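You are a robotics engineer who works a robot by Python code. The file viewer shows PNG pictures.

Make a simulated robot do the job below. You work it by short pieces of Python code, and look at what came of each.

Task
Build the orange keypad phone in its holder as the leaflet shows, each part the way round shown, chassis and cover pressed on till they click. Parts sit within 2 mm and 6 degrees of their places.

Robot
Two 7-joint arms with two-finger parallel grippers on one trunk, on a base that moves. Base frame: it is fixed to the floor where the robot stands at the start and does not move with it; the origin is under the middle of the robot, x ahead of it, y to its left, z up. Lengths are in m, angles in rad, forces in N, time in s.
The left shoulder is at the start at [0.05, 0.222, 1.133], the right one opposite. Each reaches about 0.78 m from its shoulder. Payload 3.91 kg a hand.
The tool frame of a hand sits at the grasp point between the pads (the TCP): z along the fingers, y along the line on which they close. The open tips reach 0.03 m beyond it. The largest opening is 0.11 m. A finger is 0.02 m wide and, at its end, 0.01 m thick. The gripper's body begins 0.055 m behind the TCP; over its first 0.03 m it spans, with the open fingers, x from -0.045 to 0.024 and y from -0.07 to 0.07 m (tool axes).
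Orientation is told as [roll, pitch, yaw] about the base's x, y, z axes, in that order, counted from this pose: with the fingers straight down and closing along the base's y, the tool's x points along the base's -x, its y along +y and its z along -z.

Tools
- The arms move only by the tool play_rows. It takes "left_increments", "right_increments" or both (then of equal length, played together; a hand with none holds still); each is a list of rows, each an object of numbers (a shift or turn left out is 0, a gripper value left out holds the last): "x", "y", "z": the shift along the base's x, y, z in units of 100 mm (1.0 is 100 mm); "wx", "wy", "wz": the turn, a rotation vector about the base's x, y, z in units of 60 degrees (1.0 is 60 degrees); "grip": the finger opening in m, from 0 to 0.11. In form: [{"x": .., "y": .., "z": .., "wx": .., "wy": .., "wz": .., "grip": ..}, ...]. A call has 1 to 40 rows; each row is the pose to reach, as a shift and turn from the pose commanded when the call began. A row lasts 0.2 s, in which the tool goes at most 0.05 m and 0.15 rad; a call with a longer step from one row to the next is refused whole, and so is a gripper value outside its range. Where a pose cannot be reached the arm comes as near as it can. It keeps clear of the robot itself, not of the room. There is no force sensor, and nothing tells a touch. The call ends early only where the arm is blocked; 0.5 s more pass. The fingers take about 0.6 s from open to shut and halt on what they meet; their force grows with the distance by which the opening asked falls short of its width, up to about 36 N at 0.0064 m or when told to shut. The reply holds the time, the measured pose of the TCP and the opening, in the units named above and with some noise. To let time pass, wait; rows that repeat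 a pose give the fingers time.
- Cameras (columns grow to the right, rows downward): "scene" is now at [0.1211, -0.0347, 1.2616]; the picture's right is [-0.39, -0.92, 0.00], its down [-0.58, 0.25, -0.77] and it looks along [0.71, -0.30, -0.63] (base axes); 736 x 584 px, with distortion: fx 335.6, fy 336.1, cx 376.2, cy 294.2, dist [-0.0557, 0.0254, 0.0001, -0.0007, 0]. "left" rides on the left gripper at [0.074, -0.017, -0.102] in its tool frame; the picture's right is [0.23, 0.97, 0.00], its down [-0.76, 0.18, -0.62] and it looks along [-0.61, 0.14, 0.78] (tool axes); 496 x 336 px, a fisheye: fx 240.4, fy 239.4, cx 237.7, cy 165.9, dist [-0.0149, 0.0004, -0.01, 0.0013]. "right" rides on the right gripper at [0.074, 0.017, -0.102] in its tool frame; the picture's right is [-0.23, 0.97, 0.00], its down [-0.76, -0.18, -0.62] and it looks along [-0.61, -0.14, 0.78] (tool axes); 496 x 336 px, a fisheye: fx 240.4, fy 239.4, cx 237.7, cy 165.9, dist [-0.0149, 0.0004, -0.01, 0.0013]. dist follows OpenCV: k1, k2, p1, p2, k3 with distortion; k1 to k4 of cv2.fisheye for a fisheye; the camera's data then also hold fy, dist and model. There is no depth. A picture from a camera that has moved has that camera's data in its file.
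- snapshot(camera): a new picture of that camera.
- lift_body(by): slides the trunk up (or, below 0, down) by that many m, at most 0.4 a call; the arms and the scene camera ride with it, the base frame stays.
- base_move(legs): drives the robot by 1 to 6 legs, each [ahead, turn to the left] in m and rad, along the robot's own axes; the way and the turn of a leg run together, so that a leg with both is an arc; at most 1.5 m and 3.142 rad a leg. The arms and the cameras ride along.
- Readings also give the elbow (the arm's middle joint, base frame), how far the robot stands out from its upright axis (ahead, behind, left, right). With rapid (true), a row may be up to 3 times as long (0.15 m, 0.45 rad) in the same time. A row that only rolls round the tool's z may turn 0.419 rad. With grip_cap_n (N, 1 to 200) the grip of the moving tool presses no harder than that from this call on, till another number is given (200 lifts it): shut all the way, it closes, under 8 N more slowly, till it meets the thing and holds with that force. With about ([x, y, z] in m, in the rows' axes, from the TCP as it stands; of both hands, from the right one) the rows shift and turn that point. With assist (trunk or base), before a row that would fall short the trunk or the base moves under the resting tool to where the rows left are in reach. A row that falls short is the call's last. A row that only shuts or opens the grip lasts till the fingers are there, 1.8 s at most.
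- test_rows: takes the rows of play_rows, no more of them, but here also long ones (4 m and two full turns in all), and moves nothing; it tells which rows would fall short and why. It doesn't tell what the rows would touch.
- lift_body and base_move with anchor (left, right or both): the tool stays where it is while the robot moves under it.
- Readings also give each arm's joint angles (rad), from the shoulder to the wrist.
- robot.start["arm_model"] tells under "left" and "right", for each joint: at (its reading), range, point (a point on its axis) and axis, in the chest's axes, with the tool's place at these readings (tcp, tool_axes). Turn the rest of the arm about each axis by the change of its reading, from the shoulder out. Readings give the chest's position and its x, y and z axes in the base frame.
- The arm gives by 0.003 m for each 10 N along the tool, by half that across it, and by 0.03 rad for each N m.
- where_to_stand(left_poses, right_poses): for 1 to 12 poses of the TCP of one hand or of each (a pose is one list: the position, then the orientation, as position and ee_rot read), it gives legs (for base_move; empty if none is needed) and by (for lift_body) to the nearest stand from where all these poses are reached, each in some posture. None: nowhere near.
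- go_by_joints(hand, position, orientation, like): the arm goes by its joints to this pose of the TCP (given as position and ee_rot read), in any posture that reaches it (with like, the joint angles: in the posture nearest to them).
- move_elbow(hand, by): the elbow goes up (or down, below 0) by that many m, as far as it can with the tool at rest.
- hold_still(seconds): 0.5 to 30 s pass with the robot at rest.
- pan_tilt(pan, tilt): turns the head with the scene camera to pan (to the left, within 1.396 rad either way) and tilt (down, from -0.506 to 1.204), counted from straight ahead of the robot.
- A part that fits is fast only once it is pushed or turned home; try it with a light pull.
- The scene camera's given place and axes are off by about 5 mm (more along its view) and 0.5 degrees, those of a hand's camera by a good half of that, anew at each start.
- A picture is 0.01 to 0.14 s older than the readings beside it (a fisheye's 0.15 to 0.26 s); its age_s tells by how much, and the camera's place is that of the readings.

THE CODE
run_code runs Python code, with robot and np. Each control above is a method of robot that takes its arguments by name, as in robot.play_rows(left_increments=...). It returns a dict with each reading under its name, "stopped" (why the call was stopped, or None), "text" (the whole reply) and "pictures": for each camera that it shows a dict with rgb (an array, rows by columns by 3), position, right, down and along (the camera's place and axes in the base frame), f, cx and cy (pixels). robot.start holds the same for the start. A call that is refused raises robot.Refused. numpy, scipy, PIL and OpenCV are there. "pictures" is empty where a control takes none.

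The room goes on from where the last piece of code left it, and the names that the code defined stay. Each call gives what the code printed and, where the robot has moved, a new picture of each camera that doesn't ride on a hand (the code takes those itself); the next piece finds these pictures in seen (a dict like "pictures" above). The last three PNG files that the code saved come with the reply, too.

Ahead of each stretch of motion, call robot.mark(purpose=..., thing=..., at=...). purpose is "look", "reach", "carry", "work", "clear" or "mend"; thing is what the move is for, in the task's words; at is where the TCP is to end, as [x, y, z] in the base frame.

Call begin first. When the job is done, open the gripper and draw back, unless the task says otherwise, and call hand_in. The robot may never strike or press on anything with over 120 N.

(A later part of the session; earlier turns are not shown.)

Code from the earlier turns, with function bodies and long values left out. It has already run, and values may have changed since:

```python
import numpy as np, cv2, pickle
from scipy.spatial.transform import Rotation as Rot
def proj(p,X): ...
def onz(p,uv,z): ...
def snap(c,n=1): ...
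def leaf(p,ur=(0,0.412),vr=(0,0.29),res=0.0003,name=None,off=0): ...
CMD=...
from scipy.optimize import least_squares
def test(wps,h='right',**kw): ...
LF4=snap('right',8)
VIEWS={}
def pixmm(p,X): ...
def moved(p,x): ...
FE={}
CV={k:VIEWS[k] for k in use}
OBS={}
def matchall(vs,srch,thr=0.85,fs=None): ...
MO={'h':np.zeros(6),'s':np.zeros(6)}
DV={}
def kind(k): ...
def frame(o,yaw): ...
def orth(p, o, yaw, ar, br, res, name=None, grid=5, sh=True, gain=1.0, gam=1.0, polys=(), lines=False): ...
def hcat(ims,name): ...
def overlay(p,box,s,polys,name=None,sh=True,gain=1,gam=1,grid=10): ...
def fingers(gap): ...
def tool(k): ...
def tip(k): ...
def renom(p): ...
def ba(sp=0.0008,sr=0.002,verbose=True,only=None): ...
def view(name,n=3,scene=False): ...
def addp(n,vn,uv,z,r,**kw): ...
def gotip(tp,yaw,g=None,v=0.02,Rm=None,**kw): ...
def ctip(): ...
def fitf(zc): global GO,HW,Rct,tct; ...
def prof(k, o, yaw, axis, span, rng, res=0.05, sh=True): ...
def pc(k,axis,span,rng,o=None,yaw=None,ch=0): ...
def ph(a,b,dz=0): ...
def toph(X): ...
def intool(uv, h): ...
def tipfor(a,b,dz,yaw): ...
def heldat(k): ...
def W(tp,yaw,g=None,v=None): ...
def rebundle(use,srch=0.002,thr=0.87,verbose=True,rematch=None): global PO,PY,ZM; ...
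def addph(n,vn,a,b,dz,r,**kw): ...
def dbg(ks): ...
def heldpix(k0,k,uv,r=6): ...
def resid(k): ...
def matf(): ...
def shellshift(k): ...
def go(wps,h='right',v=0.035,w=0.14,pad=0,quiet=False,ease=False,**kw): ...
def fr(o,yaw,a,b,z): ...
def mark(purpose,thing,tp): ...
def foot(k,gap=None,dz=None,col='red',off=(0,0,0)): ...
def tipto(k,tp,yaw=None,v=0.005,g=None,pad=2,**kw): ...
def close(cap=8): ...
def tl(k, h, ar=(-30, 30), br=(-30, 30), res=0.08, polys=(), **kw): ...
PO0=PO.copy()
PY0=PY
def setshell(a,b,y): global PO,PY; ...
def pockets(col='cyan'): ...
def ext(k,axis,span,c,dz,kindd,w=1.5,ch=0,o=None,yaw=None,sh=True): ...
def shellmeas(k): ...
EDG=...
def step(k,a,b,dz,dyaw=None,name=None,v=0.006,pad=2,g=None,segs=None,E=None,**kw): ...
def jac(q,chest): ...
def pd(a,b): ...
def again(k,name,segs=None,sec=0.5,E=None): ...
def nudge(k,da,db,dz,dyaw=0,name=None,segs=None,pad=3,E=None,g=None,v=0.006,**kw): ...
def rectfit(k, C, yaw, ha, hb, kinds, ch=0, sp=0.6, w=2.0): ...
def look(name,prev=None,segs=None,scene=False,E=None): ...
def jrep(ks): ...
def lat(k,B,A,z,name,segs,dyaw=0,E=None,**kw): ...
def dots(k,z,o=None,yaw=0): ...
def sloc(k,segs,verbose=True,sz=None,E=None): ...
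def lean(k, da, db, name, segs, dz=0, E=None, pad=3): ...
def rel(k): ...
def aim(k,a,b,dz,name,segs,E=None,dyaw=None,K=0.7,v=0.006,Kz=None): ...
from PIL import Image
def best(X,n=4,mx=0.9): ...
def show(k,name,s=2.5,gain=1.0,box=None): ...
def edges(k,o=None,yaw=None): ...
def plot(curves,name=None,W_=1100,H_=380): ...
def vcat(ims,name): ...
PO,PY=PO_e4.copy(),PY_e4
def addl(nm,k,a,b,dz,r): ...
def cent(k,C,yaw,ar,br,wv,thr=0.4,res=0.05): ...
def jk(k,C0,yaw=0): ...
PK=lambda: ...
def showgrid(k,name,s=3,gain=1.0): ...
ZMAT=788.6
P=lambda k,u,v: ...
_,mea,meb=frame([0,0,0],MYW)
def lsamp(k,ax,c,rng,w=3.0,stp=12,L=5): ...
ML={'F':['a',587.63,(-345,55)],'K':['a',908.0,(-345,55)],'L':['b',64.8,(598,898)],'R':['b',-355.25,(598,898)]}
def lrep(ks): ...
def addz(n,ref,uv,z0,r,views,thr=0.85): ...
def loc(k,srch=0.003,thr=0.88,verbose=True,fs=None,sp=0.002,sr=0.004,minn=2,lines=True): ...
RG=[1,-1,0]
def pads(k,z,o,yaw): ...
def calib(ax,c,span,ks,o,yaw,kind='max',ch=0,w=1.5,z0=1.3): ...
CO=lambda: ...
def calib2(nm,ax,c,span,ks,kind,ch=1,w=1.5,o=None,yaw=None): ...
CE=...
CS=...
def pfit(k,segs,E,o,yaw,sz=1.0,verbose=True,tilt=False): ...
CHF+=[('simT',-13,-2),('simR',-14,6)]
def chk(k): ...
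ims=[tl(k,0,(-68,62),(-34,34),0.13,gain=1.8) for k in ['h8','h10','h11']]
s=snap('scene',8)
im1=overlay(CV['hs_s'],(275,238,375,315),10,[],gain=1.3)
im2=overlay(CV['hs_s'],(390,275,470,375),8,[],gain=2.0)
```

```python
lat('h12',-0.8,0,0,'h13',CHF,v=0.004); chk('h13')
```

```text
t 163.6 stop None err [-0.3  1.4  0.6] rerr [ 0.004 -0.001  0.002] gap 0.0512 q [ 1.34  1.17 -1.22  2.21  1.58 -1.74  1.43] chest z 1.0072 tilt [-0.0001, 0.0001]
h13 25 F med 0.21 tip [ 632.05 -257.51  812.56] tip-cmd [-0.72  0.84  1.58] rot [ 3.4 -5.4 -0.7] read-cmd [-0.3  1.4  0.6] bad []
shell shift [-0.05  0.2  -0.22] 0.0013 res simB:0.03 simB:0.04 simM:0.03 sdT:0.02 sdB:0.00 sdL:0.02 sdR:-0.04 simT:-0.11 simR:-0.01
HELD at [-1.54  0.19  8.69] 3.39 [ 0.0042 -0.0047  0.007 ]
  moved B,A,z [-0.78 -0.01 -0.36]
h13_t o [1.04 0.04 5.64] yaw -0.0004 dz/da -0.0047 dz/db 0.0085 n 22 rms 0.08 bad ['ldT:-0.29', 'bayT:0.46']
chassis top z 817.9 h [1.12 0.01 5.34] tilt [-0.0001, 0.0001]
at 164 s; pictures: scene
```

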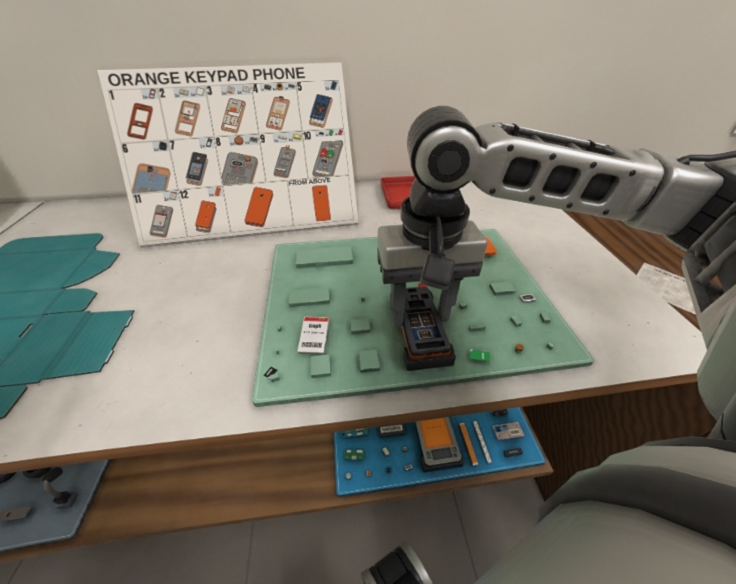

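```python
mark('work','chassis',ctip()+[1,0,5])
c=ctip(); Rm=CMD['right'][1]
go([W(c,Rm,0.056)],pad=0)
go([W(c+[1.0,-0.2,9.0],Rm,0.056,0.012),W(c+[1.0,-0.2,9.0],Rm,0.036)],pad=1)
look('h14','h13',CHF)
oc,yc=pfit('h14',CS,CE,ph(-1.3,0,8.5),PY,sz=2); pfit('h14',CS,CE,oc,yc,sz=2,tilt=True); print(toph(oc),yc-PY)
orth(CV['h14'],PO+[0,0,.0085],PY,(-70,66),(-40,40),0.12,name='e4o.png',gain=1.6,polys=foot('h14',dz=818))
```

```text
t 164.2 stop None err [-0.8 -0.  -1.8] rerr [ 0.002 -0.     0.002] gap 0.0561 q [ 1.34  1.17 -1.22  2.21  1.58 -1.73  1.43] chest z 1.0071 tilt [0.0, 0.0]
t 165.5 stop None err [-0.6  0.5 -0.8] rerr [ 0.004 -0.003  0.002] gap 0.036 q [ 1.36  1.17 -1.2   2.2   1.6  -1.75  1.43] chest z 1.0072 tilt [0.0, 0.0]
h14 25 F med 0.23 tip [ 632.53 -257.81  821.14] tip-cmd [-1.24  0.75  1.16] rot [ 4.  -7.  -1.1] read-cmd [-0.6  0.5 -0.8] bad []
shell shift [-0.02  0.24 -0.27] 0.002 res simB:0.02 simB:0.02 simM:-0.03 sdT:0.04 sdB:-0.04 sdL:0.00 sdR:-0.02 simT:-0.04 simR:0.05
HELD at [-1.05 -0.06 17.31] 12.01 [ 0.0051 -0.0062  0.0058]
h14 o [ 632.89 -257.51  818.58] yaw -0.1683  n 22 rms 0.09 bad ['bayT:0.38']
h14 o [ 632.93 -257.56  818.42] yaw -0.1674 dz/da 0.0047 dz/db 0.0050 n 22 rms 0.08 bad ['ldT:-0.36', 'bayT:0.40']
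[-1.74987237  0.2916928   9.45453917] 0.005400308117974317
at 166 s; pictures: scene, e4o.png
```

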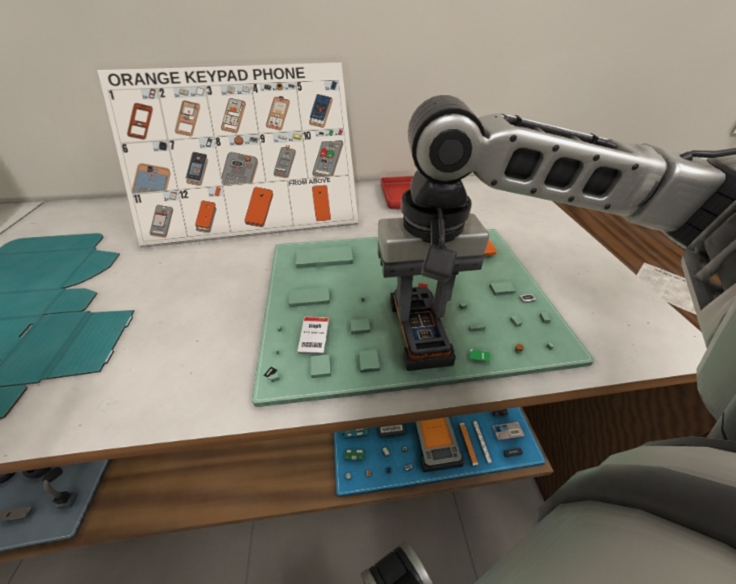

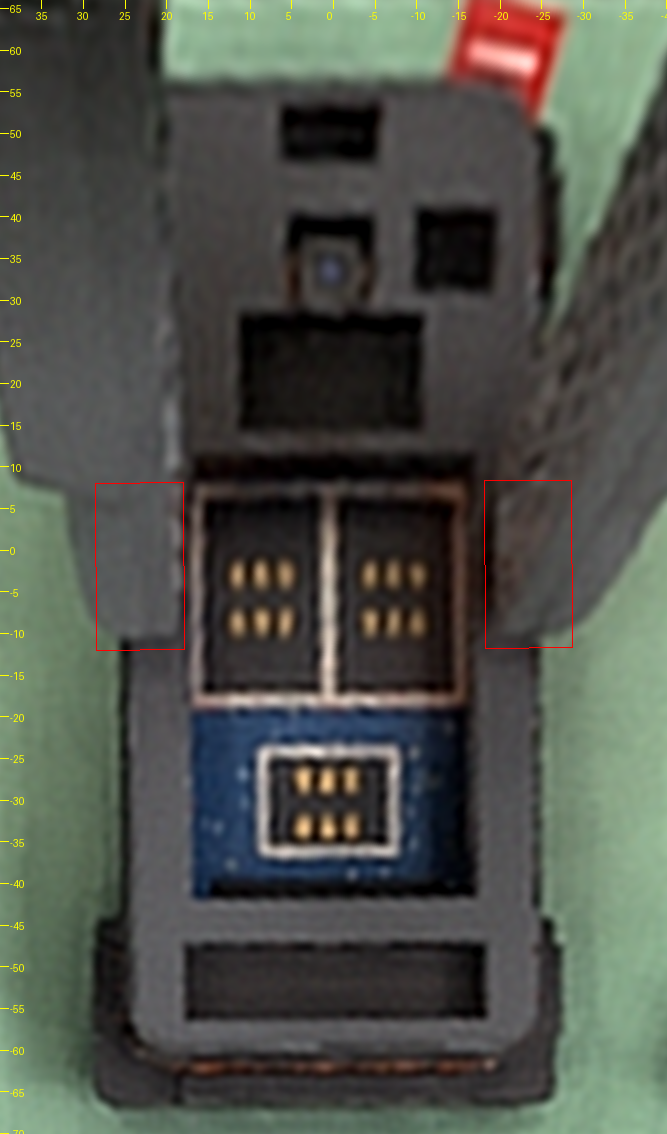

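```python
nudge('h14',0,0,-13,name=None,v=0.008)
look('h15','h10',CHF)
CS2=[s for s in CS if s[0] not in('bayR',)]
oc,yc=pfit('h15',CS2,CE,ph(-1.3,0,7.5),PY,sz=2); pfit('h15',CS2,CE,oc,yc,sz=2,tilt=True); print(toph(oc),yc-PY)
orth(CV['h15'],PO+[0,0,.0075],PY,(-70,66),(-40,40),0.12,name='e4o.png',gain=1.6)
```

```text
t 166.6 stop None err [-1.1  0.1  9.4] rerr [-0.    -0.002 -0.   ] gap 0.036 q [ 1.34  1.17 -1.2   2.2   1.59 -1.75  1.42] chest z 1.0069 tilt [-0.002, 0.0004]
h15 24 F med 0.2 tip [ 632.54 -258.53  817.11] tip-cmd [-1.23  0.02 10.13] rot [ 1.5 -6.8 -1.8] read-cmd [-1.1  0.1  9.4] bad []
shell shift [ 0.03  0.26 -0.41] 0.0016 res simB:0.06 simB:0.00 simM:-0.02 sdT:0.02 sdB:0.00 sdL:0.01 sdR:-0.05 simT:-0.10 simR:0.06
HELD at [-0.97 -0.79 13.42] 8.12 [ 0.0027 -0.0064  0.0055]
h15 o [ 633.1  -257.58  817.13] yaw -0.1673  n 20 rms 0.1 bad ['ldB:0.33']
h15 o [ 633.16 -257.61  816.96] yaw -0.1672 dz/da 0.0027 dz/db 0.0011 n 20 rms 0.09 bad ['ldB:0.27']
[-1.57274204  0.2413034   8.134828  ] 0.00672723256927138
at 167 s; pictures: scene, e4o.png
```

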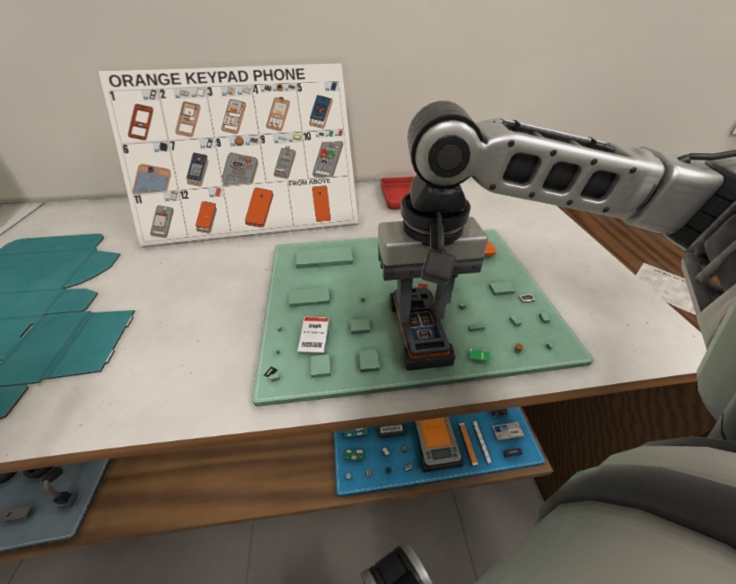

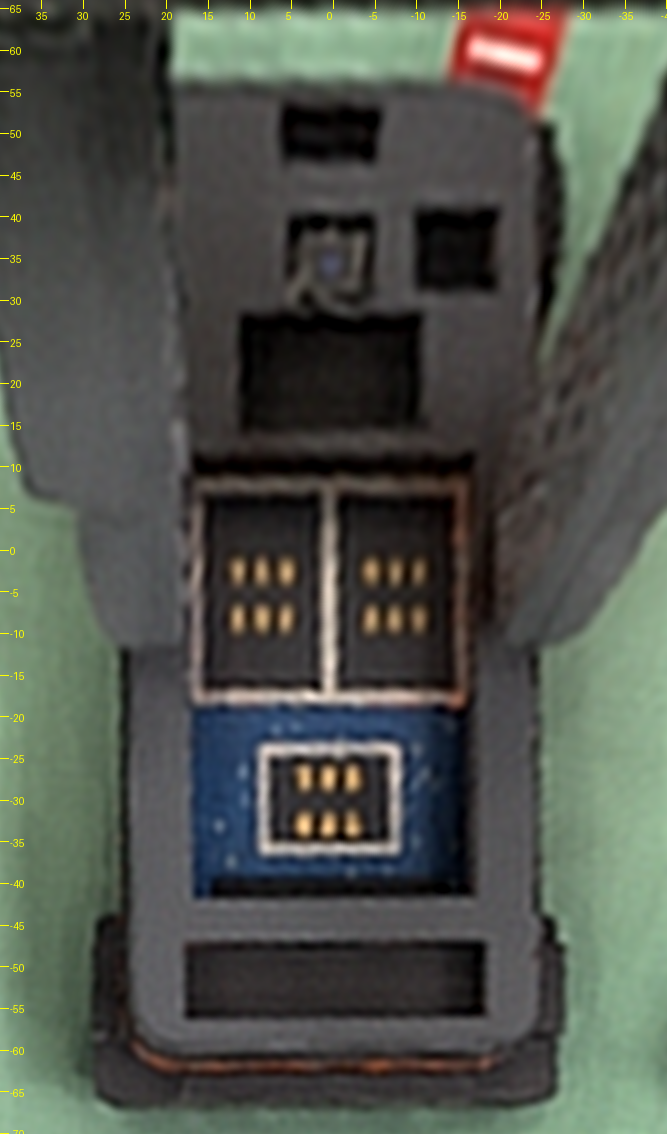

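```python
nudge('h15',0,0,12,name=None,v=0.01)
look('h16','h14',CHF)
oc,yc=pfit('h16',CS2,CE,ph(-1.3,0,7.5),PY,sz=2); pfit('h16',CS2,CE,oc,yc,sz=2,tilt=True); print(toph(oc),yc-PY)
orth(CV['h16'],PO+[0,0,.0075],PY,(-70,66),(-40,40),0.12,name='e4o.png',gain=1.6)
```

```text
t 167.7 stop None err [ 0.6  0.9 -2.2] rerr [ 0.  0. -0.] gap 0.036 q [ 1.35  1.17 -1.2   2.2   1.6  -1.76  1.43] chest z 1.0063 tilt [0.0, 0.0]
h16 21 F med 0.27 tip [ 633.95 -257.81  819.37] tip-cmd [0.18 0.74 0.39] rot [ 0.6 -4.1 -1.8] read-cmd [ 0.6  0.9 -2.2] bad []
shell shift [ 0.09  0.31 -0.35] 0.0014 res simB:-0.01 simB:0.01 simM:0.03 sdT:0.01 sdB:-0.03 sdL:0.01 sdR:-0.01 simT:0.01 simR:-0.03
HELD at [ 0.24  0.13 15.63] 10.33 [ 0.0013 -0.0039  0.0058]
h16 o [ 633.16 -257.59  817.22] yaw -0.1687  n 20 rms 0.07 bad ['ldB:0.26']
h16 o [ 633.19 -257.61  817.11] yaw -0.1685 dz/da 0.0023 dz/db 0.0014 n 20 rms 0.06 bad []
[-1.57808526  0.19699531  8.1705219 ] 0.0056299148910319285
at 168 s; pictures: scene, e4o.png
```

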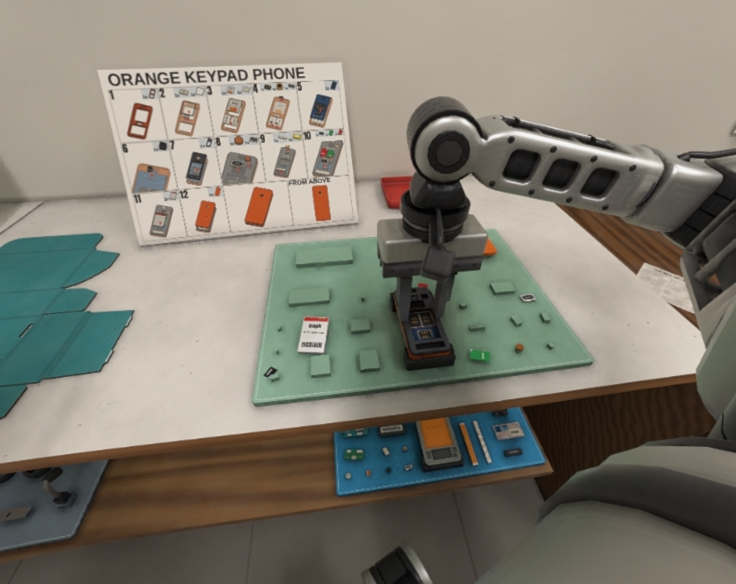

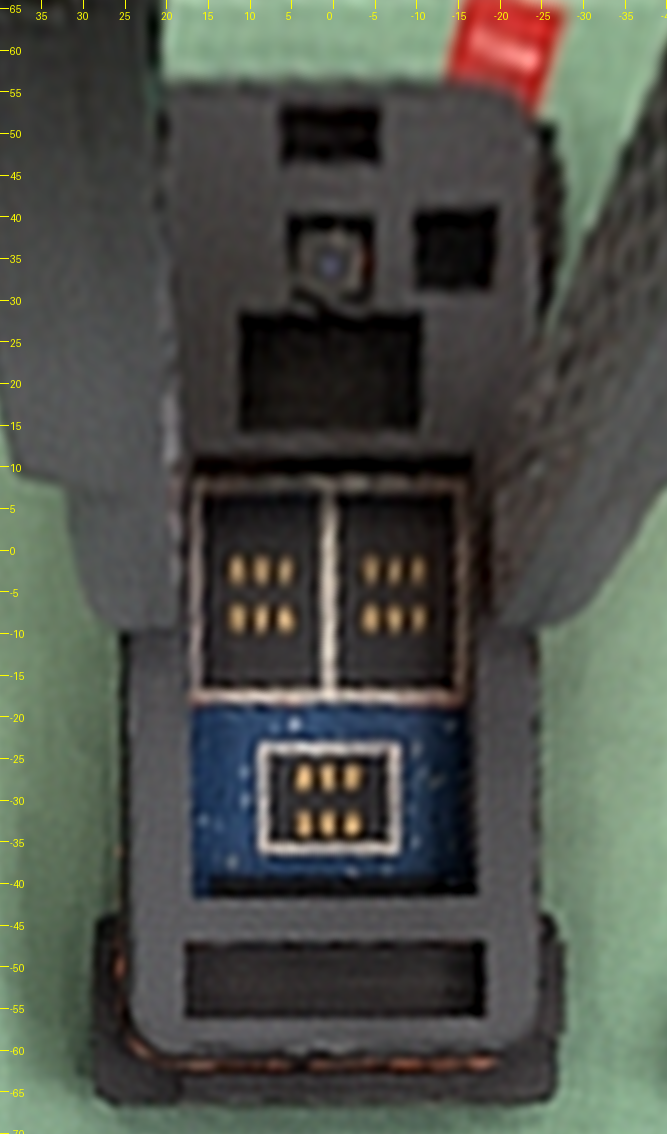

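```python
c=ctip(); Rm=CMD['right'][1]
mark('work','chassis',c+[0,0,-5.3])
go([W(c,Rm,0.057)],quiet=True)
go([W(c+[-0.5,0,-5.5],Rm,0.057,0.008)],pad=1,quiet=True)
go([W(ctip(),Rm,0.0)],pad=1,grip_cap_n=8)
look('h17','h16',CHF); chk('h17')
nudge('h17',0,0,2.15,name='h18',segs=CHF,v=0.004); chk('h18')
for k in ['h17','h18']:
    tl(k,0); ob,yb_=pfit(k+'_t',CHF,EDG,[2.0,0,-4.5],0,sz=3)
    print(k,'lens',np.round(cent(k+'_t',[39,0,0],0,(-3,3),(-3,3),[-0.5,-0.5,1],thr=0.6)[:2],2),pads(k+'_t',0,[-3,0,0],0)[::2])
ims=[tl(k,0,(-68,62),(-34,34),0.13,gain=1.8) for k in ['h17','h18']]
hcat(ims,'e4o.png')
```

```text
t 170.0 stop None err [ 0.7  1.6 -0.4] rerr [ 0.  0. -0.] gap 0.0488 q [ 1.34  1.17 -1.21  2.2   1.58 -1.74  1.43] chest z 1.0064 tilt [0.0, 0.0]
h17 24 F med 0.17 tip [ 632.72 -257.71  813.98] tip-cmd [-0.55  0.85  0.5 ] rot [ 0.5 -5.2 -1.9] read-cmd [ 0.7  1.6 -0.4] bad []
shell shift [ 0.03  0.3  -0.26] 0.0019 res simB:-0.01 simB:-0.00 simM:-0.01 sdT:-0.00 sdB:-0.03 sdL:0.04 sdR:-0.02 simT:0.04 simR:-0.01
HELD at [-0.94  0.03 10.14] 4.83 [ 0.0013 -0.005   0.0052]
h17_t o [0.41 0.21 3.32] yaw 0.0001 dz/da -0.0004 dz/db -0.0026 n 22 rms 0.1 bad ['spR:0.34', 'ldT:-0.32']
chassis top z 817.35 h [0.37 0.21 3.37] tilt [0.0, 0.0]
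t 170.9 stop None err [ 1.   1.4 -2.6] rerr [ 0.  0. -0.] gap 0.0488 q [ 1.34  1.17 -1.2   2.2   1.59 -1.75  1.43] chest z 1.0064 tilt [0.0, 0.0]
h18 24 F med 0.22 tip [ 632.67 -257.68  815.28] tip-cmd [-0.6   0.87 -0.35] rot [ 0.5 -4.9 -1.7] read-cmd [ 1.   1.4 -2.6] bad []
shell shift [0.39 0.17 0.1 ] 0.0004 res simB:0.01 simB:0.01 simM:0.04 sdT:-0.03 sdB:-0.13 sdL:0.09 sdR:-0.05 simT:0.27 simR:-0.08
HELD at [-1.34  0.17 11.09] 5.78 [ 0.0013 -0.0048  0.0069]
h18_t o [0.42 0.22 3.25] yaw 0.001 dz/da -0.0003 dz/db -0.0033 n 22 rms 0.12 bad ['bayT:0.30']
chassis top z 818.59 h [0.39 0.22 3.32] tilt [0.0, 0.0]
h17_t o [ 1.94 -0.02 -4.78] yaw -0.005  n 9 rms 0.01 bad []
h17 lens [-0.62 -0.35] [[3.82, 8.29], [3.8, -6.81], [-21.46, 0.45]]
h18_t o [ 1.94 -0.03 -4.8 ] yaw -0.006  n 9 rms 0.01 bad []
h18 lens [-0.57 -0.36] [[3.84, 8.36], [3.8, -6.9], [-21.45, 0.45]]
at 171 s; pictures: scene, e4o.png
```

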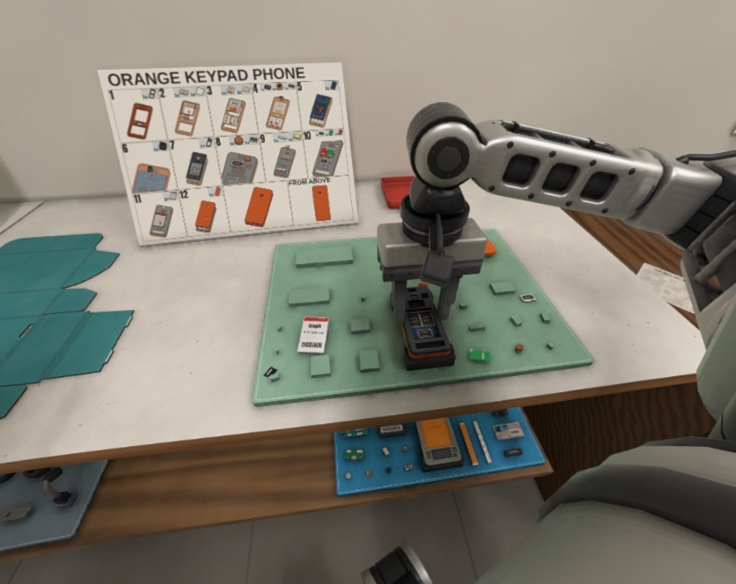

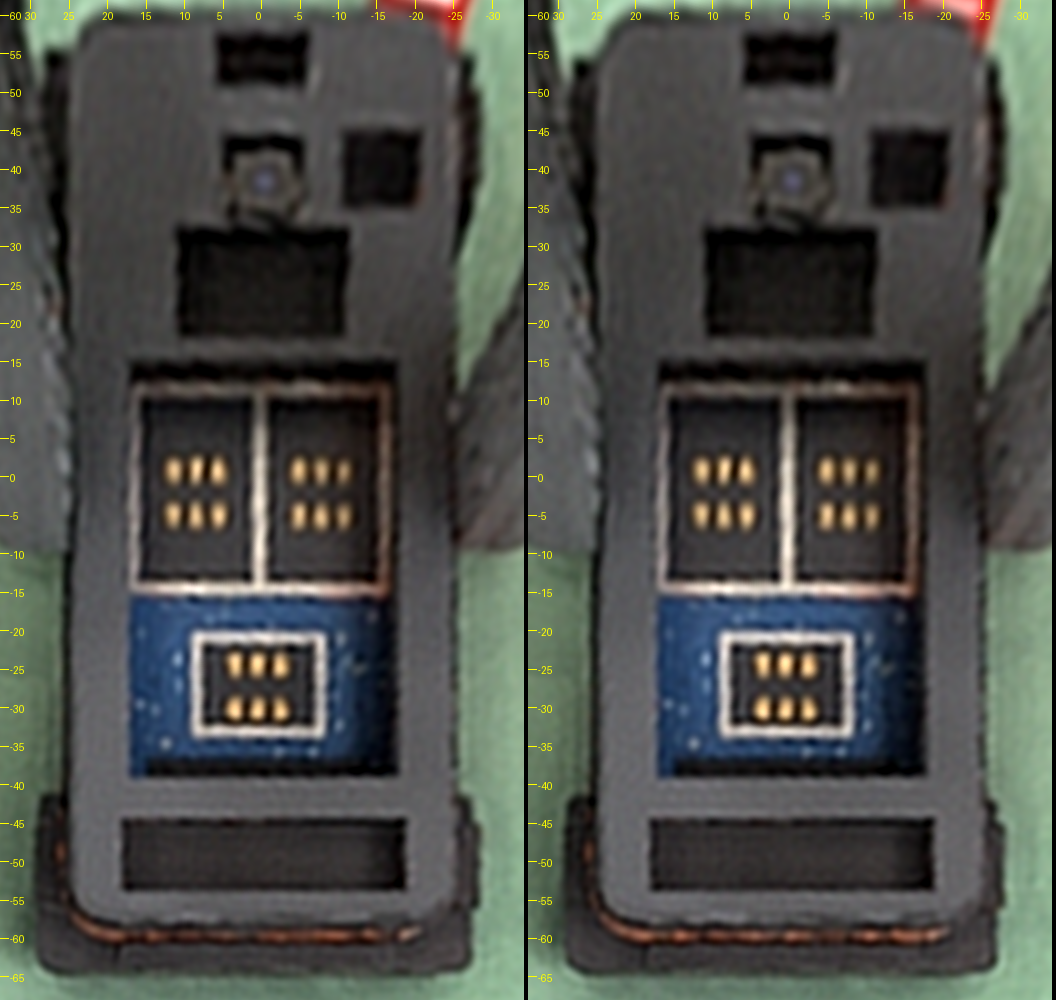

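```python
mark('clear','chassis',ctip()+[0,0,-2.15])
go([W(ctip()+[0,0,-2.15],Rm)],v=0.004,pad=1)
go([W(ctip(),Rm,0.055)],pad=1)
setshell(0.03,0.3,0.002); look('h19','h17',CHF)
oc,yc=pfit('h19',CS2,CE,ph(-1.5,0.2,7.9),PY,sz=2); pfit('h19',CS2,CE,oc,yc,sz=2,tilt=True); print(toph(oc),yc-PY)
OC,YC=oc.copy(),yc
ims=[];
for X,ks in [((558.5,-367.1,797),['m7','m5','h14','v3','n2','l1']),((641.1,-441.2,793),['m7','c1','l1','k1','h14','n2'])]:
    row=[]
    for k in ks:
        c_=np.array(X)-CV[k]['position']*1000; print(k,(c_[:2]/-c_[2]).round(2),end='; ')
        row.append(orth(CV[k],np.array(X)/1000,0,(-16,16),(-16,16),0.11,gain=1.4,grid=4))
    hcat(row,'tmp.png'); ims.append(Image.open('tmp.png').copy()); print()
vcat(ims,'vs.png')
leaf(LF4,(0.165,0.255),(0.085,0.18),0.0001,name='lf8.png')
```

```text
t 171.4 stop None err [-0.1  1.1 -0.4] rerr [-0.    -0.001 -0.001] gap 0.0488 q [ 1.34  1.16 -1.21  2.2   1.58 -1.75  1.43] chest z 1.0064 tilt [-0.0001, -0.0002]
t 172.2 stop None err [-0.2  2.5 -0.3] rerr [-0.    -0.001 -0.001] gap 0.0548 q [ 1.34  1.17 -1.21  2.2   1.58 -1.74  1.43] chest z 1.0063 tilt [0.0, 0.0]
h19 23 F med 0.23 tip [ 632.88 -257.34  813.57] tip-cmd [-0.39  1.21  0.09] rot [-1.  -6.  -1.6] read-cmd [-0.2  2.5 -0.3] bad []
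shell shift [ 0.04  0.36 -0.07] 0.0041 res simB:0.01 simB:0.01 simM:-0.04 sdT:0.03 sdB:-0.01 sdL:0.01 sdR:-0.02 simT:-0.03 simR:0.05
HELD at [-0.84  0.36  9.55] 4.24 [ 0.     -0.0061  0.0033]
h19 o [ 633.12 -257.59  817.55] yaw -0.1685  n 20 rms 0.1 bad ['ldB:0.32', 'ldR:0.26', 'bayT:0.30']
h19 o [ 633.17 -257.63  817.36] yaw -0.168 dz/da 0.0036 dz/db 0.0015 n 20 rms 0.1 bad ['ldB:0.29', 'ldR:0.26', 'bayT:0.34']
[-1.56804263  0.13778789  8.21247066] 0.003203132915186785
m7 [ 0.33 -0.8 ]; m5 [ 0.28 -0.92]; h14 [-0.03 -0.87]; v3 [-0.11 -0.69]; n2 [-0.65  0.07]; l1 [-0.43  0.62]; 
m7 [ 0.86 -1.27]; c1 [-0.19 -1.11]; l1 [0.17 0.07]; k1 [-0.13  0.08]; h14 [ 0.48 -1.3 ]; n2 [ 0.  -0.5];
at 172 s; pictures: scene, tmp.png, vs.png, lf8.png
```

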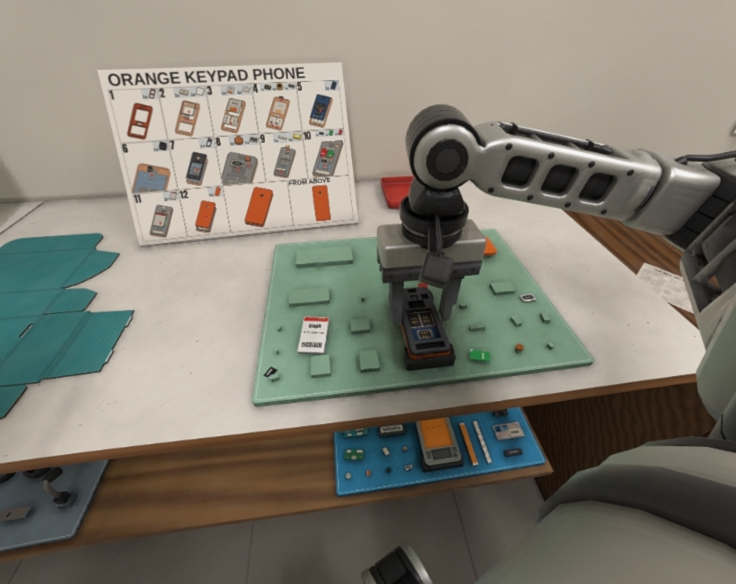

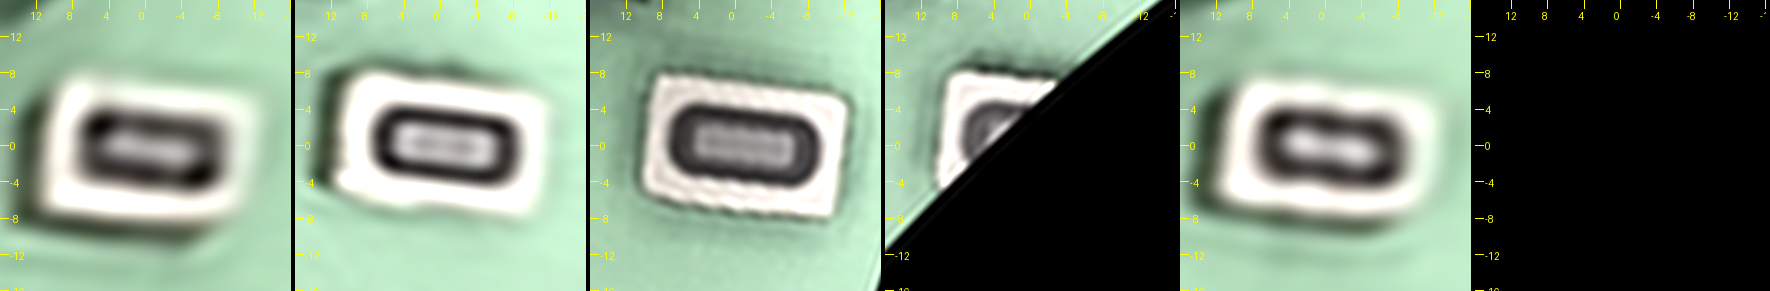

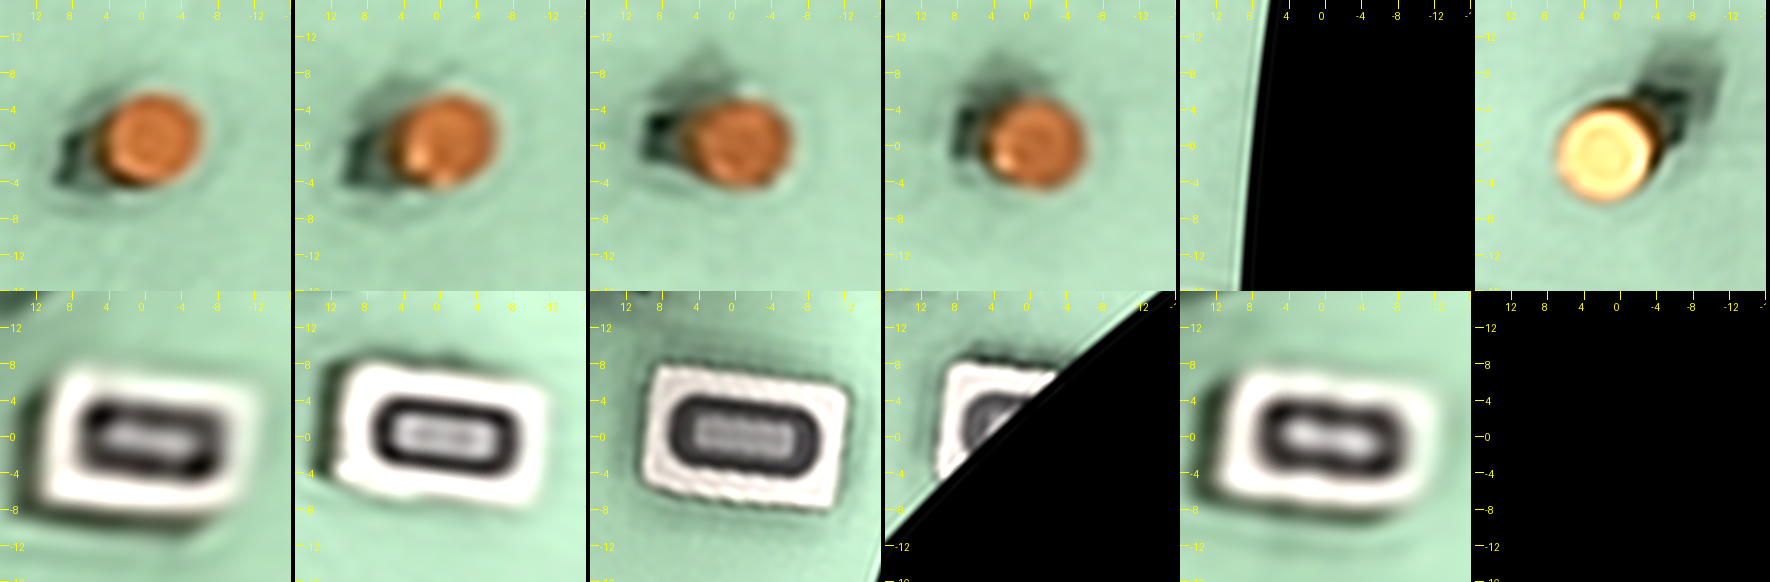

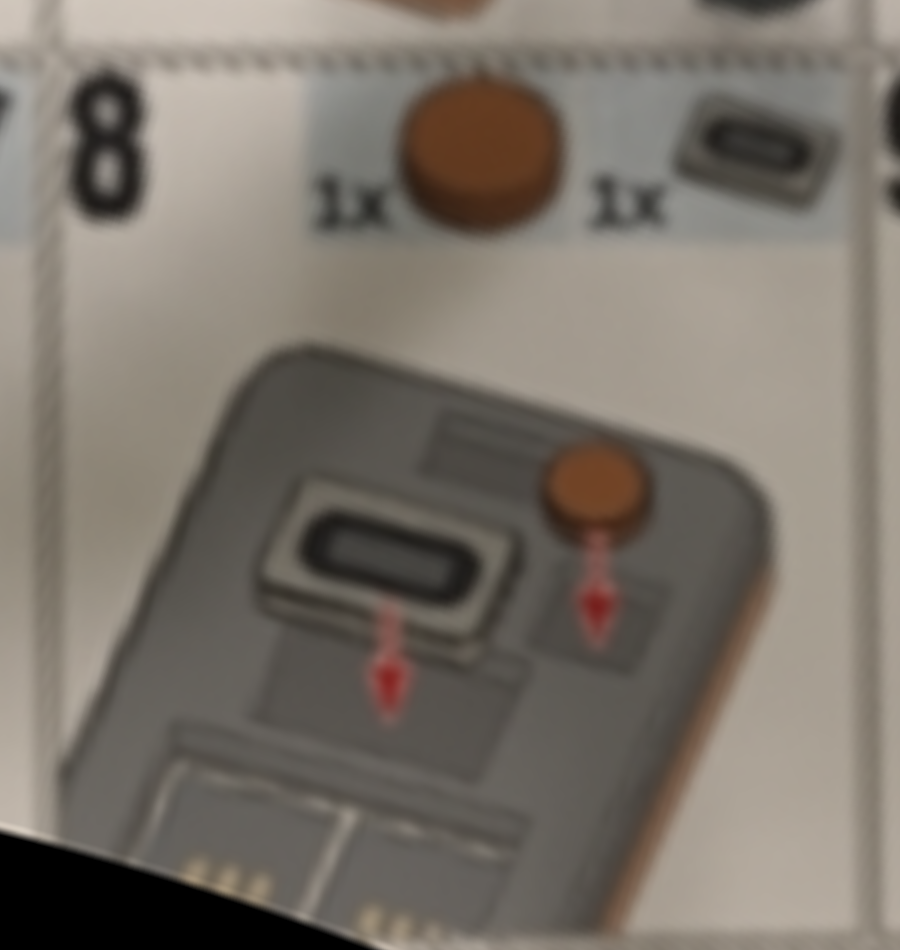

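```python
PO0s,PY0s=PO0.copy(),PY0
PO0=np.array([OC[0],OC[1],817.35])/1000; PY0=-0.1685; setshell(0,0,0)
E2=dict(CE)
for n in ['simT','simB','simL','simM','simR','sdT','sdB','sdL','sdR']:
    e=EDG[n]; E2[n]=(e[0],e[1]+(1.57 if e[0]=='a' else -0.16),e[2]-8.15,e[3],e[4])
EDGs=EDG; EDG=E2
sloc('h19',CS2); sloc('h19',CHF); setshell(0,0,0)
yw=PY; Cv=np.array([558.55,-366.55,799.2]); T=fr(Cv,yw,4,0,806)+[0.5,-0.5,-0.5]
c=ctip()
wps=[W(c+[0,0,13],CMD['right'][1],0.055,0.015),W([595,-315,832],yw,0.016),W(T+[3,6,13],yw,0.016),W(T,yw,None,0.015)]
print(test(wps))
mark('reach','vibrator',[T[0],T[1],797])
r=go(wps,pad=2,grip_cap_n=20)
look('w1')
showgrid('w1','e1.png',2.5)
orth(CV['w1'],Cv/1000,yw,(-15,20),(-22,22),0.05,name='e1o.png',polys=foot('w1',dz=799.2),gain=1.3)
```

```text
shell shift [ 0.02 -0.01  0.17] 0.0001 res antT:0.06 antT:0.08 antB:-0.10 antB:-0.12 antL:-0.10 antR:0.08 spB:-0.10 spT:-0.00 spT:-0.14 spL:0.00 spR:0.22 vbT:0.08 vbB:-0.04 vbL:-0.04 vbR:-0.16 ldB:0.32 ldT:-0.04 ldL:-0.10 ldR:0.26 bayT:0.30
shell shift [0.01 0.02 0.11] -0.0036 res simB:0.02 simB:0.01 simM:-0.04 sdT:0.02 sdB:-0.02 sdL:0.00 sdR:-0.01 simT:-0.03 simR:0.05
every row is in reach
t 174.1 stop None err [ 1.3  0.1 -1.6] rerr [ 0.001 -0.     0.001] gap 0.0158 q [ 1.25  1.75 -1.2   2.44  1.65 -1.56  1.11] chest z 1.0064 tilt [0.0, 0.0]
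w1 4 FR med 0.16 tip [ 563.95 -368.37  803.98] tip-cmd [ 0.96 -0.65 -1.52] rot [ 5.7 -2.4  2.6] read-cmd [ 1.3  0.1 -1.6] bad []
at 174 s; pictures: scene, e1.png, e1o.png
```

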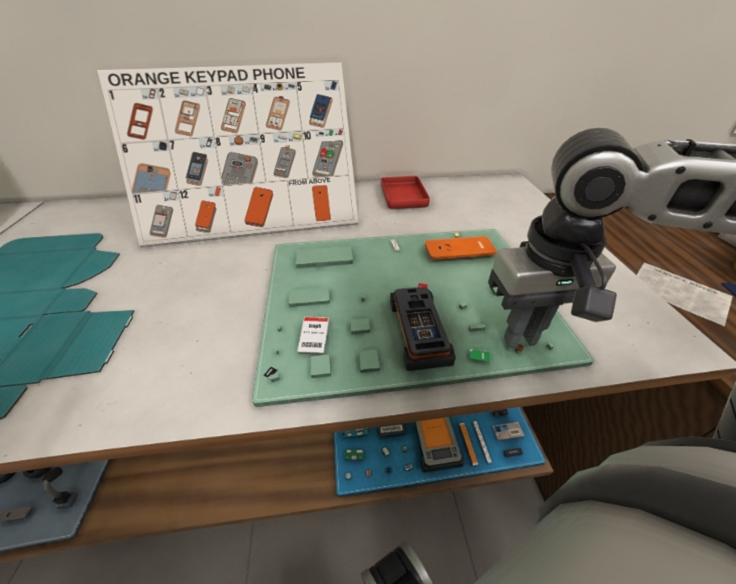

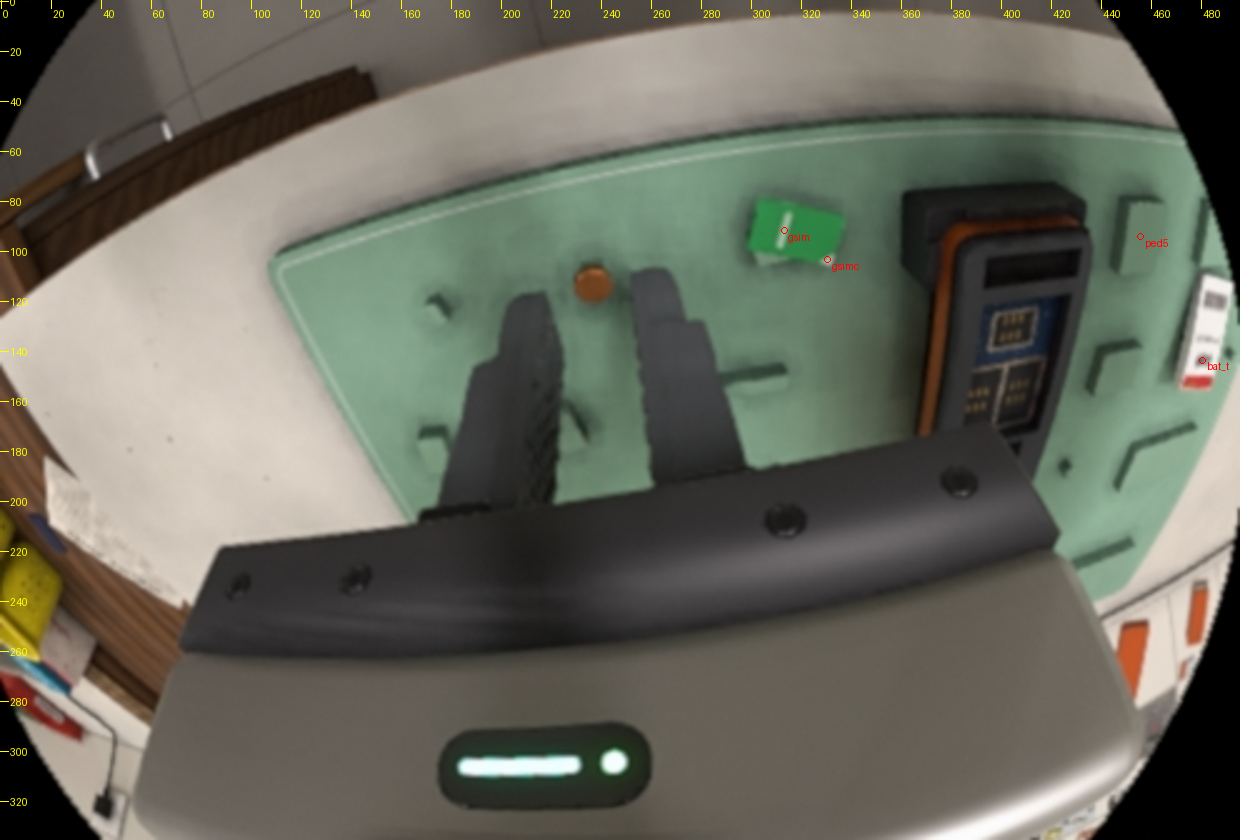

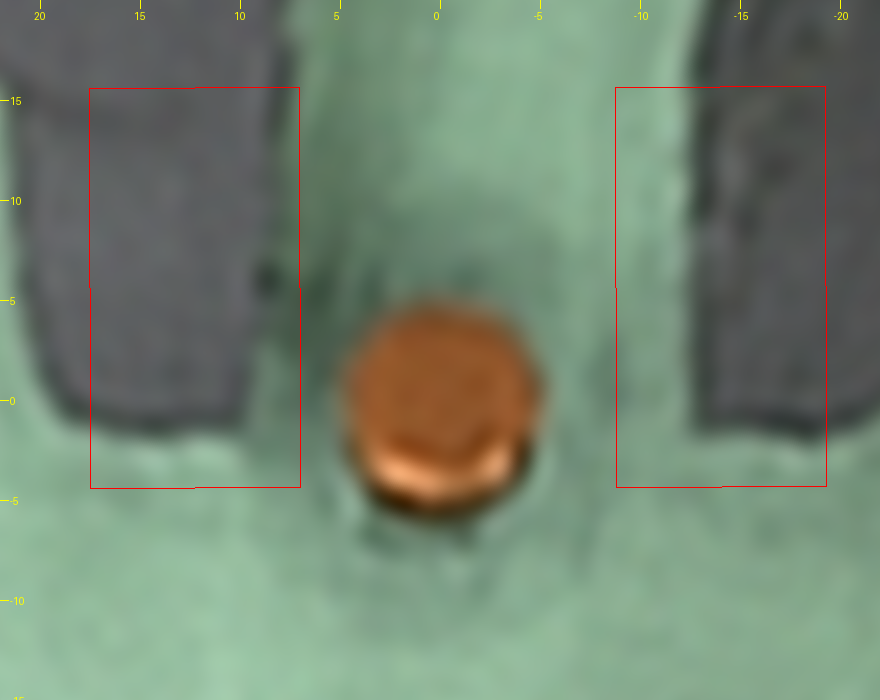

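```python
FE['vib']['gone']=True; FE['q18']['gone']=True
Cv=fr(Cv,yw,0.2,-0.15,799.2)
T=fr(Cv,yw,4,0,796.8)
tipto('w1',T,v=0.008,pad=2)
look('w2','w1')
h=799.2-tip('w2')[2]*1000; print(h)
tl('w2',h,(-15,6),(-12,12),0.04,gain=1.4,grid=1,name='e3t.png')
def vb(k):
    a_,b_,c=cent(k+'_t',[-4.5,0,h],0,(-7,7),(-5.5,5.5),[1,-1,0],thr=0.5); print(k,round(a_-4.5,2),round(b_,2),(4*np.sqrt(np.diag(c))).round(2))
vb('w2')
```

```text
move [-1.28  0.97 -7.18]
t 174.8 stop None err [-0.1  0.5 -2.3] rerr [ 0.001 -0.     0.001] gap 0.0158 q [ 1.23  1.75 -1.22  2.44  1.62 -1.54  1.11] chest z 1.0064 tilt [0.0, 0.0]
w2 7 F med 0.4 tip [ 560.94 -368.04  799.37] tip-cmd [-0.77 -1.29  1.06] rot [-0.1 -0.3  1.6] read-cmd [-0.1  0.5 -2.3] bad ['gsimc']
-0.17389641476324869
w2 -2.85 0.17 [9.84 8.33]
at 175 s; pictures: scene, e3t.png
```

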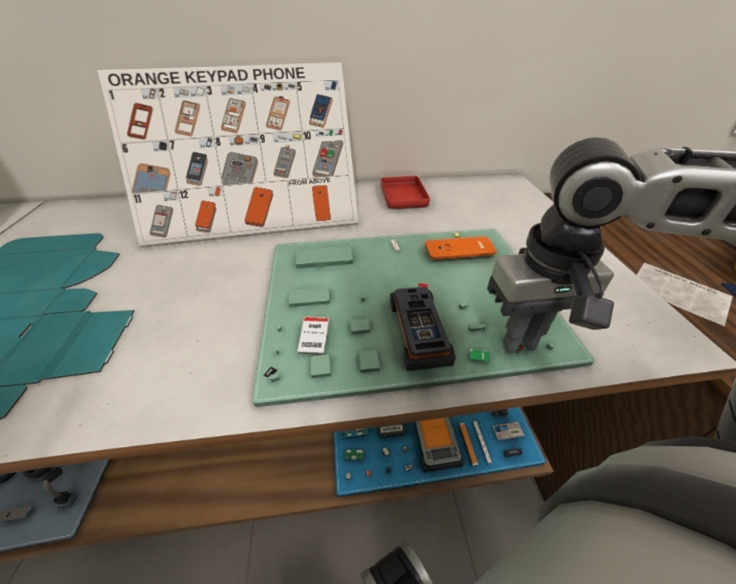

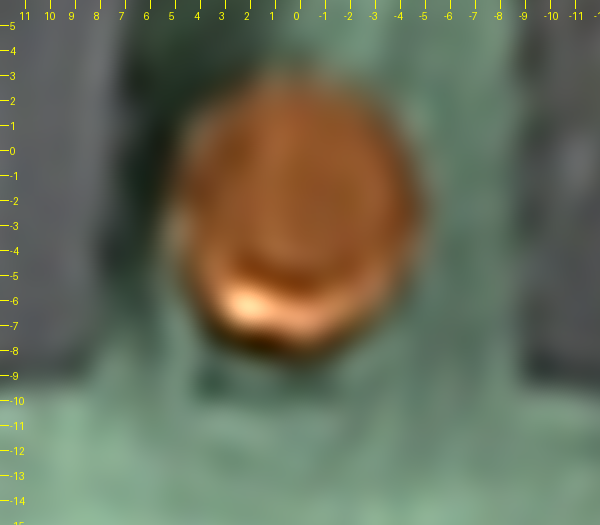

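```python
def loc2(k,segs,E=None,sp=0.002,sr=0.004,pts=True,skipq=True,verbose=True,o=None,yaw=None):
    E=EDG if E is None else E; base=moved(VIEWS[k],MO['h']); x=DV[k].copy()
    o=PO*1000 if o is None else np.array(o,float); yaw=PY if yaw is None else yaw; _,ea,eb=frame([0,0,0],yaw)
    for rnd in range(3):
        good=[n for n,F in FE.items() if F.get('n',0)>=2 and not F.get('gone') and not(skipq and n[0]=='q' and np.linalg.norm(CV[F['ref']]['position']-base['position'])>0.06)] if pts else []
        matchall([k],0.003 if rnd==0 else 0.0012,0.88,fs=good); ns=[n for n in good if (k,n) in OBS]
        Xw=np.array([FE[n]['X'] for n in ns]).reshape(-1,3); uv=np.array([OBS[(k,n)] for n in ns]).reshape(-1,2)
        U=[];Z=[];N=[];Cc_=[];Wt=[];nm=[]
        for n,(ax,c,rg) in ML.items():
            s_=lsamp(k,ax,c,rg,w=3)
            if len(s_)>=3:
                for r_ in s_: U.append(r_[3:5]);Z.append(ZMAT);N.append(mea if ax=='a' else meb);Cc_.append(c);Wt.append(r_[2]/0.12*np.sqrt(min(1,(1+len(s_)/8)/len(s_))));nm.append(n)
        for n,s0,s1 in segs:
            e=E[n]; ax,c,dz,kd=e[:4]; m=ext(k,ax,(s0,s1),c,dz,kd,w=2.5 if rnd==0 else 1.2,ch=e[4],o=o/1000,yaw=yaw)
            if m is None: continue
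            n_,d_=(ea,eb) if ax=='a' else (eb,ea); X=o+m*n_+(s0+s1)/2*d_+[0,0,dz]
            U.append(proj(CV[k],X/1000)[0]);Z.append(X[2]);N.append(n_);Cc_.append(o@n_+c);Wt.append(1/0.25);nm.append(n)
        U=np.array(U);Z=np.array(Z);N=np.array(N);Cc_=np.array(Cc_);Wt=np.array(Wt)
        def lr(cam):
            P0=onz(cam,U,0.7)*1000; c0=cam['position']*1000; X=c0+(P0-c0)*((Z-c0[2])/(700-c0[2]))[:,None]; return (X*N).sum(1)-Cc_
        def f_(x):
            cam=moved(base,x); return np.r_[(proj(cam,Xw)-uv).ravel()/0.3 if len(ns) else [],lr(cam)*Wt,x[:3]/sp,x[3:]/sr]
        s=least_squares(f_,x,x_scale=1e-3,loss='soft_l1',f_scale=1.5); x=s.x; DV[k]=x; CV[k]=moved(base,x)
    sd=np.sqrt(np.diag(np.linalg.inv(s.jac.T@s.jac)))*1000
    if verbose:
        p,Rm=tool(k); c,Rc=VIEWS[k]['cmd']; r=lr(CV[k])
        print(k,'pts',ns,'lines',{n:round(float(np.mean(r[np.array(nm)==n])),2) for n in dict.fromkeys(nm)})
        print('  tip',(tip(k)*1000).round(2),'sdz',sd[2].round(2),'tip-cmd',((tip(k)-c-Rc[:,2]*.03)*1000).round(2),'rot',(Rot.from_matrix(Rm@Rc.T).as_rotvec()*1000).round(1))
SG=[('antT',2,15),('antT',-15,-2),('antB',-15,15),('antL',-53,-47.5),('antR',-53,-47.5),('simB',2,13),('simM',-12,6),('sdT',-5,6),('sdB',-5,6),('sdL',-31,-23)]
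for k in ['w1','w2']: loc2(k,SG)
DV['w2']=DV['w1'].copy(); CV['w2']=moved(moved(VIEWS['w2'],MO['h']),DV['w2']); loc2('w2',SG)
```

```text
w1 pts ['gsim', 'gsimc', 'bat_t', 'ped4', 'ped5'] lines {'F': -0.12, 'R': -0.0, 'antT': -0.0, 'antB': -0.02, 'antL': -0.08, 'antR': -0.22, 'simB': 0.08, 'simM': -0.19, 'sdT': 0.14, 'sdB': 0.02, 'sdL': 0.11}
  tip [ 563.94 -368.18  804.21] sdz 0.12 tip-cmd [ 0.95 -0.46 -1.29] rot [ 5.5 -4.1  2.6]
w2 pts ['bat_bar', 'gsim', 'gsimc', 'bat_t', 'ped4', 'ped5'] lines {'F': -0.0, 'R': -0.01, 'antT': -0.04, 'antB': -0.01, 'antL': -0.14, 'antR': -0.22, 'simB': 0.2, 'simM': -0.23, 'sdT': 0.02, 'sdB': 0.04, 'sdL': 0.08}
  tip [ 561.69 -367.43  797.43] sdz 0.12 tip-cmd [-0.02 -0.67 -0.89] rot [ 5.9 -3.2  3.2]
w2 pts ['bat_bar', 'gsim', 'gsimc', 'bat_t', 'ped4', 'ped5'] lines {'F': -0.0, 'R': -0.01, 'antT': -0.03, 'antB': -0.01, 'antL': -0.14, 'antR': -0.22, 'simB': 0.2, 'simM': -0.24, 'sdT': 0.02, 'sdB': 0.04, 'sdL': 0.1}
  tip [ 561.69 -367.43  797.43] sdz 0.12 tip-cmd [-0.02 -0.67 -0.89] rot [ 5.9 -3.2  3.2]
at 175 s; pictures: none, as the robot has not moved
```

```python
h=799.2-tip('w2')[2]*1000; print(h)
def look2(name,prev,segs,**kw):
    view(name)
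    if prev: DV[name]=DV[prev].copy(); CV[name]=moved(moved(VIEWS[name],MO['h']),DV[name])
    else: DV[name]=np.zeros(6)
    loc2(name,segs,**kw)
go([W(ctip(),CMD['right'][1],0.0)],pad=2,grip_cap_n=3.5)
look2('w3','w2',SG)
ims=[tl(k,h,(-15,6),(-12,12),0.04,gain=1.5,grid=1) for k in ['w2','w3']]
hcat(ims,'e3t.png'); vb('w2'); vb('w3')
```

```text
1.7734116860222002
t 176.0 stop None err [-0.1  0.4 -2.2] rerr [ 0.001 -0.     0.001] gap 0.0086 q [ 1.23  1.75 -1.22  2.44  1.62 -1.54  1.11] chest z 1.0064 tilt [0.0, 0.0]
w3 pts ['bat_bar', 'gsim', 'gsimc', 'bat_t', 'ped4', 'ped5'] lines {'F': -0.12, 'R': -0.01, 'antT': -0.03, 'antB': 0.0, 'antL': -0.11, 'antR': -0.26, 'simB': 0.12, 'simM': -0.2, 'sdT': 0.0, 'sdB': 0.0, 'sdL': 0.1}
  tip [ 561.46 -367.22  797.09] sdz 0.12 tip-cmd [-0.25 -0.47 -1.22] rot [ 6.2 -3.3  2.8]
w2 -3.86 0.4 [9.67 8.16]
w3 -3.51 -0.03 [9.78 7.67]
at 176 s; pictures: scene, e3t.png
```

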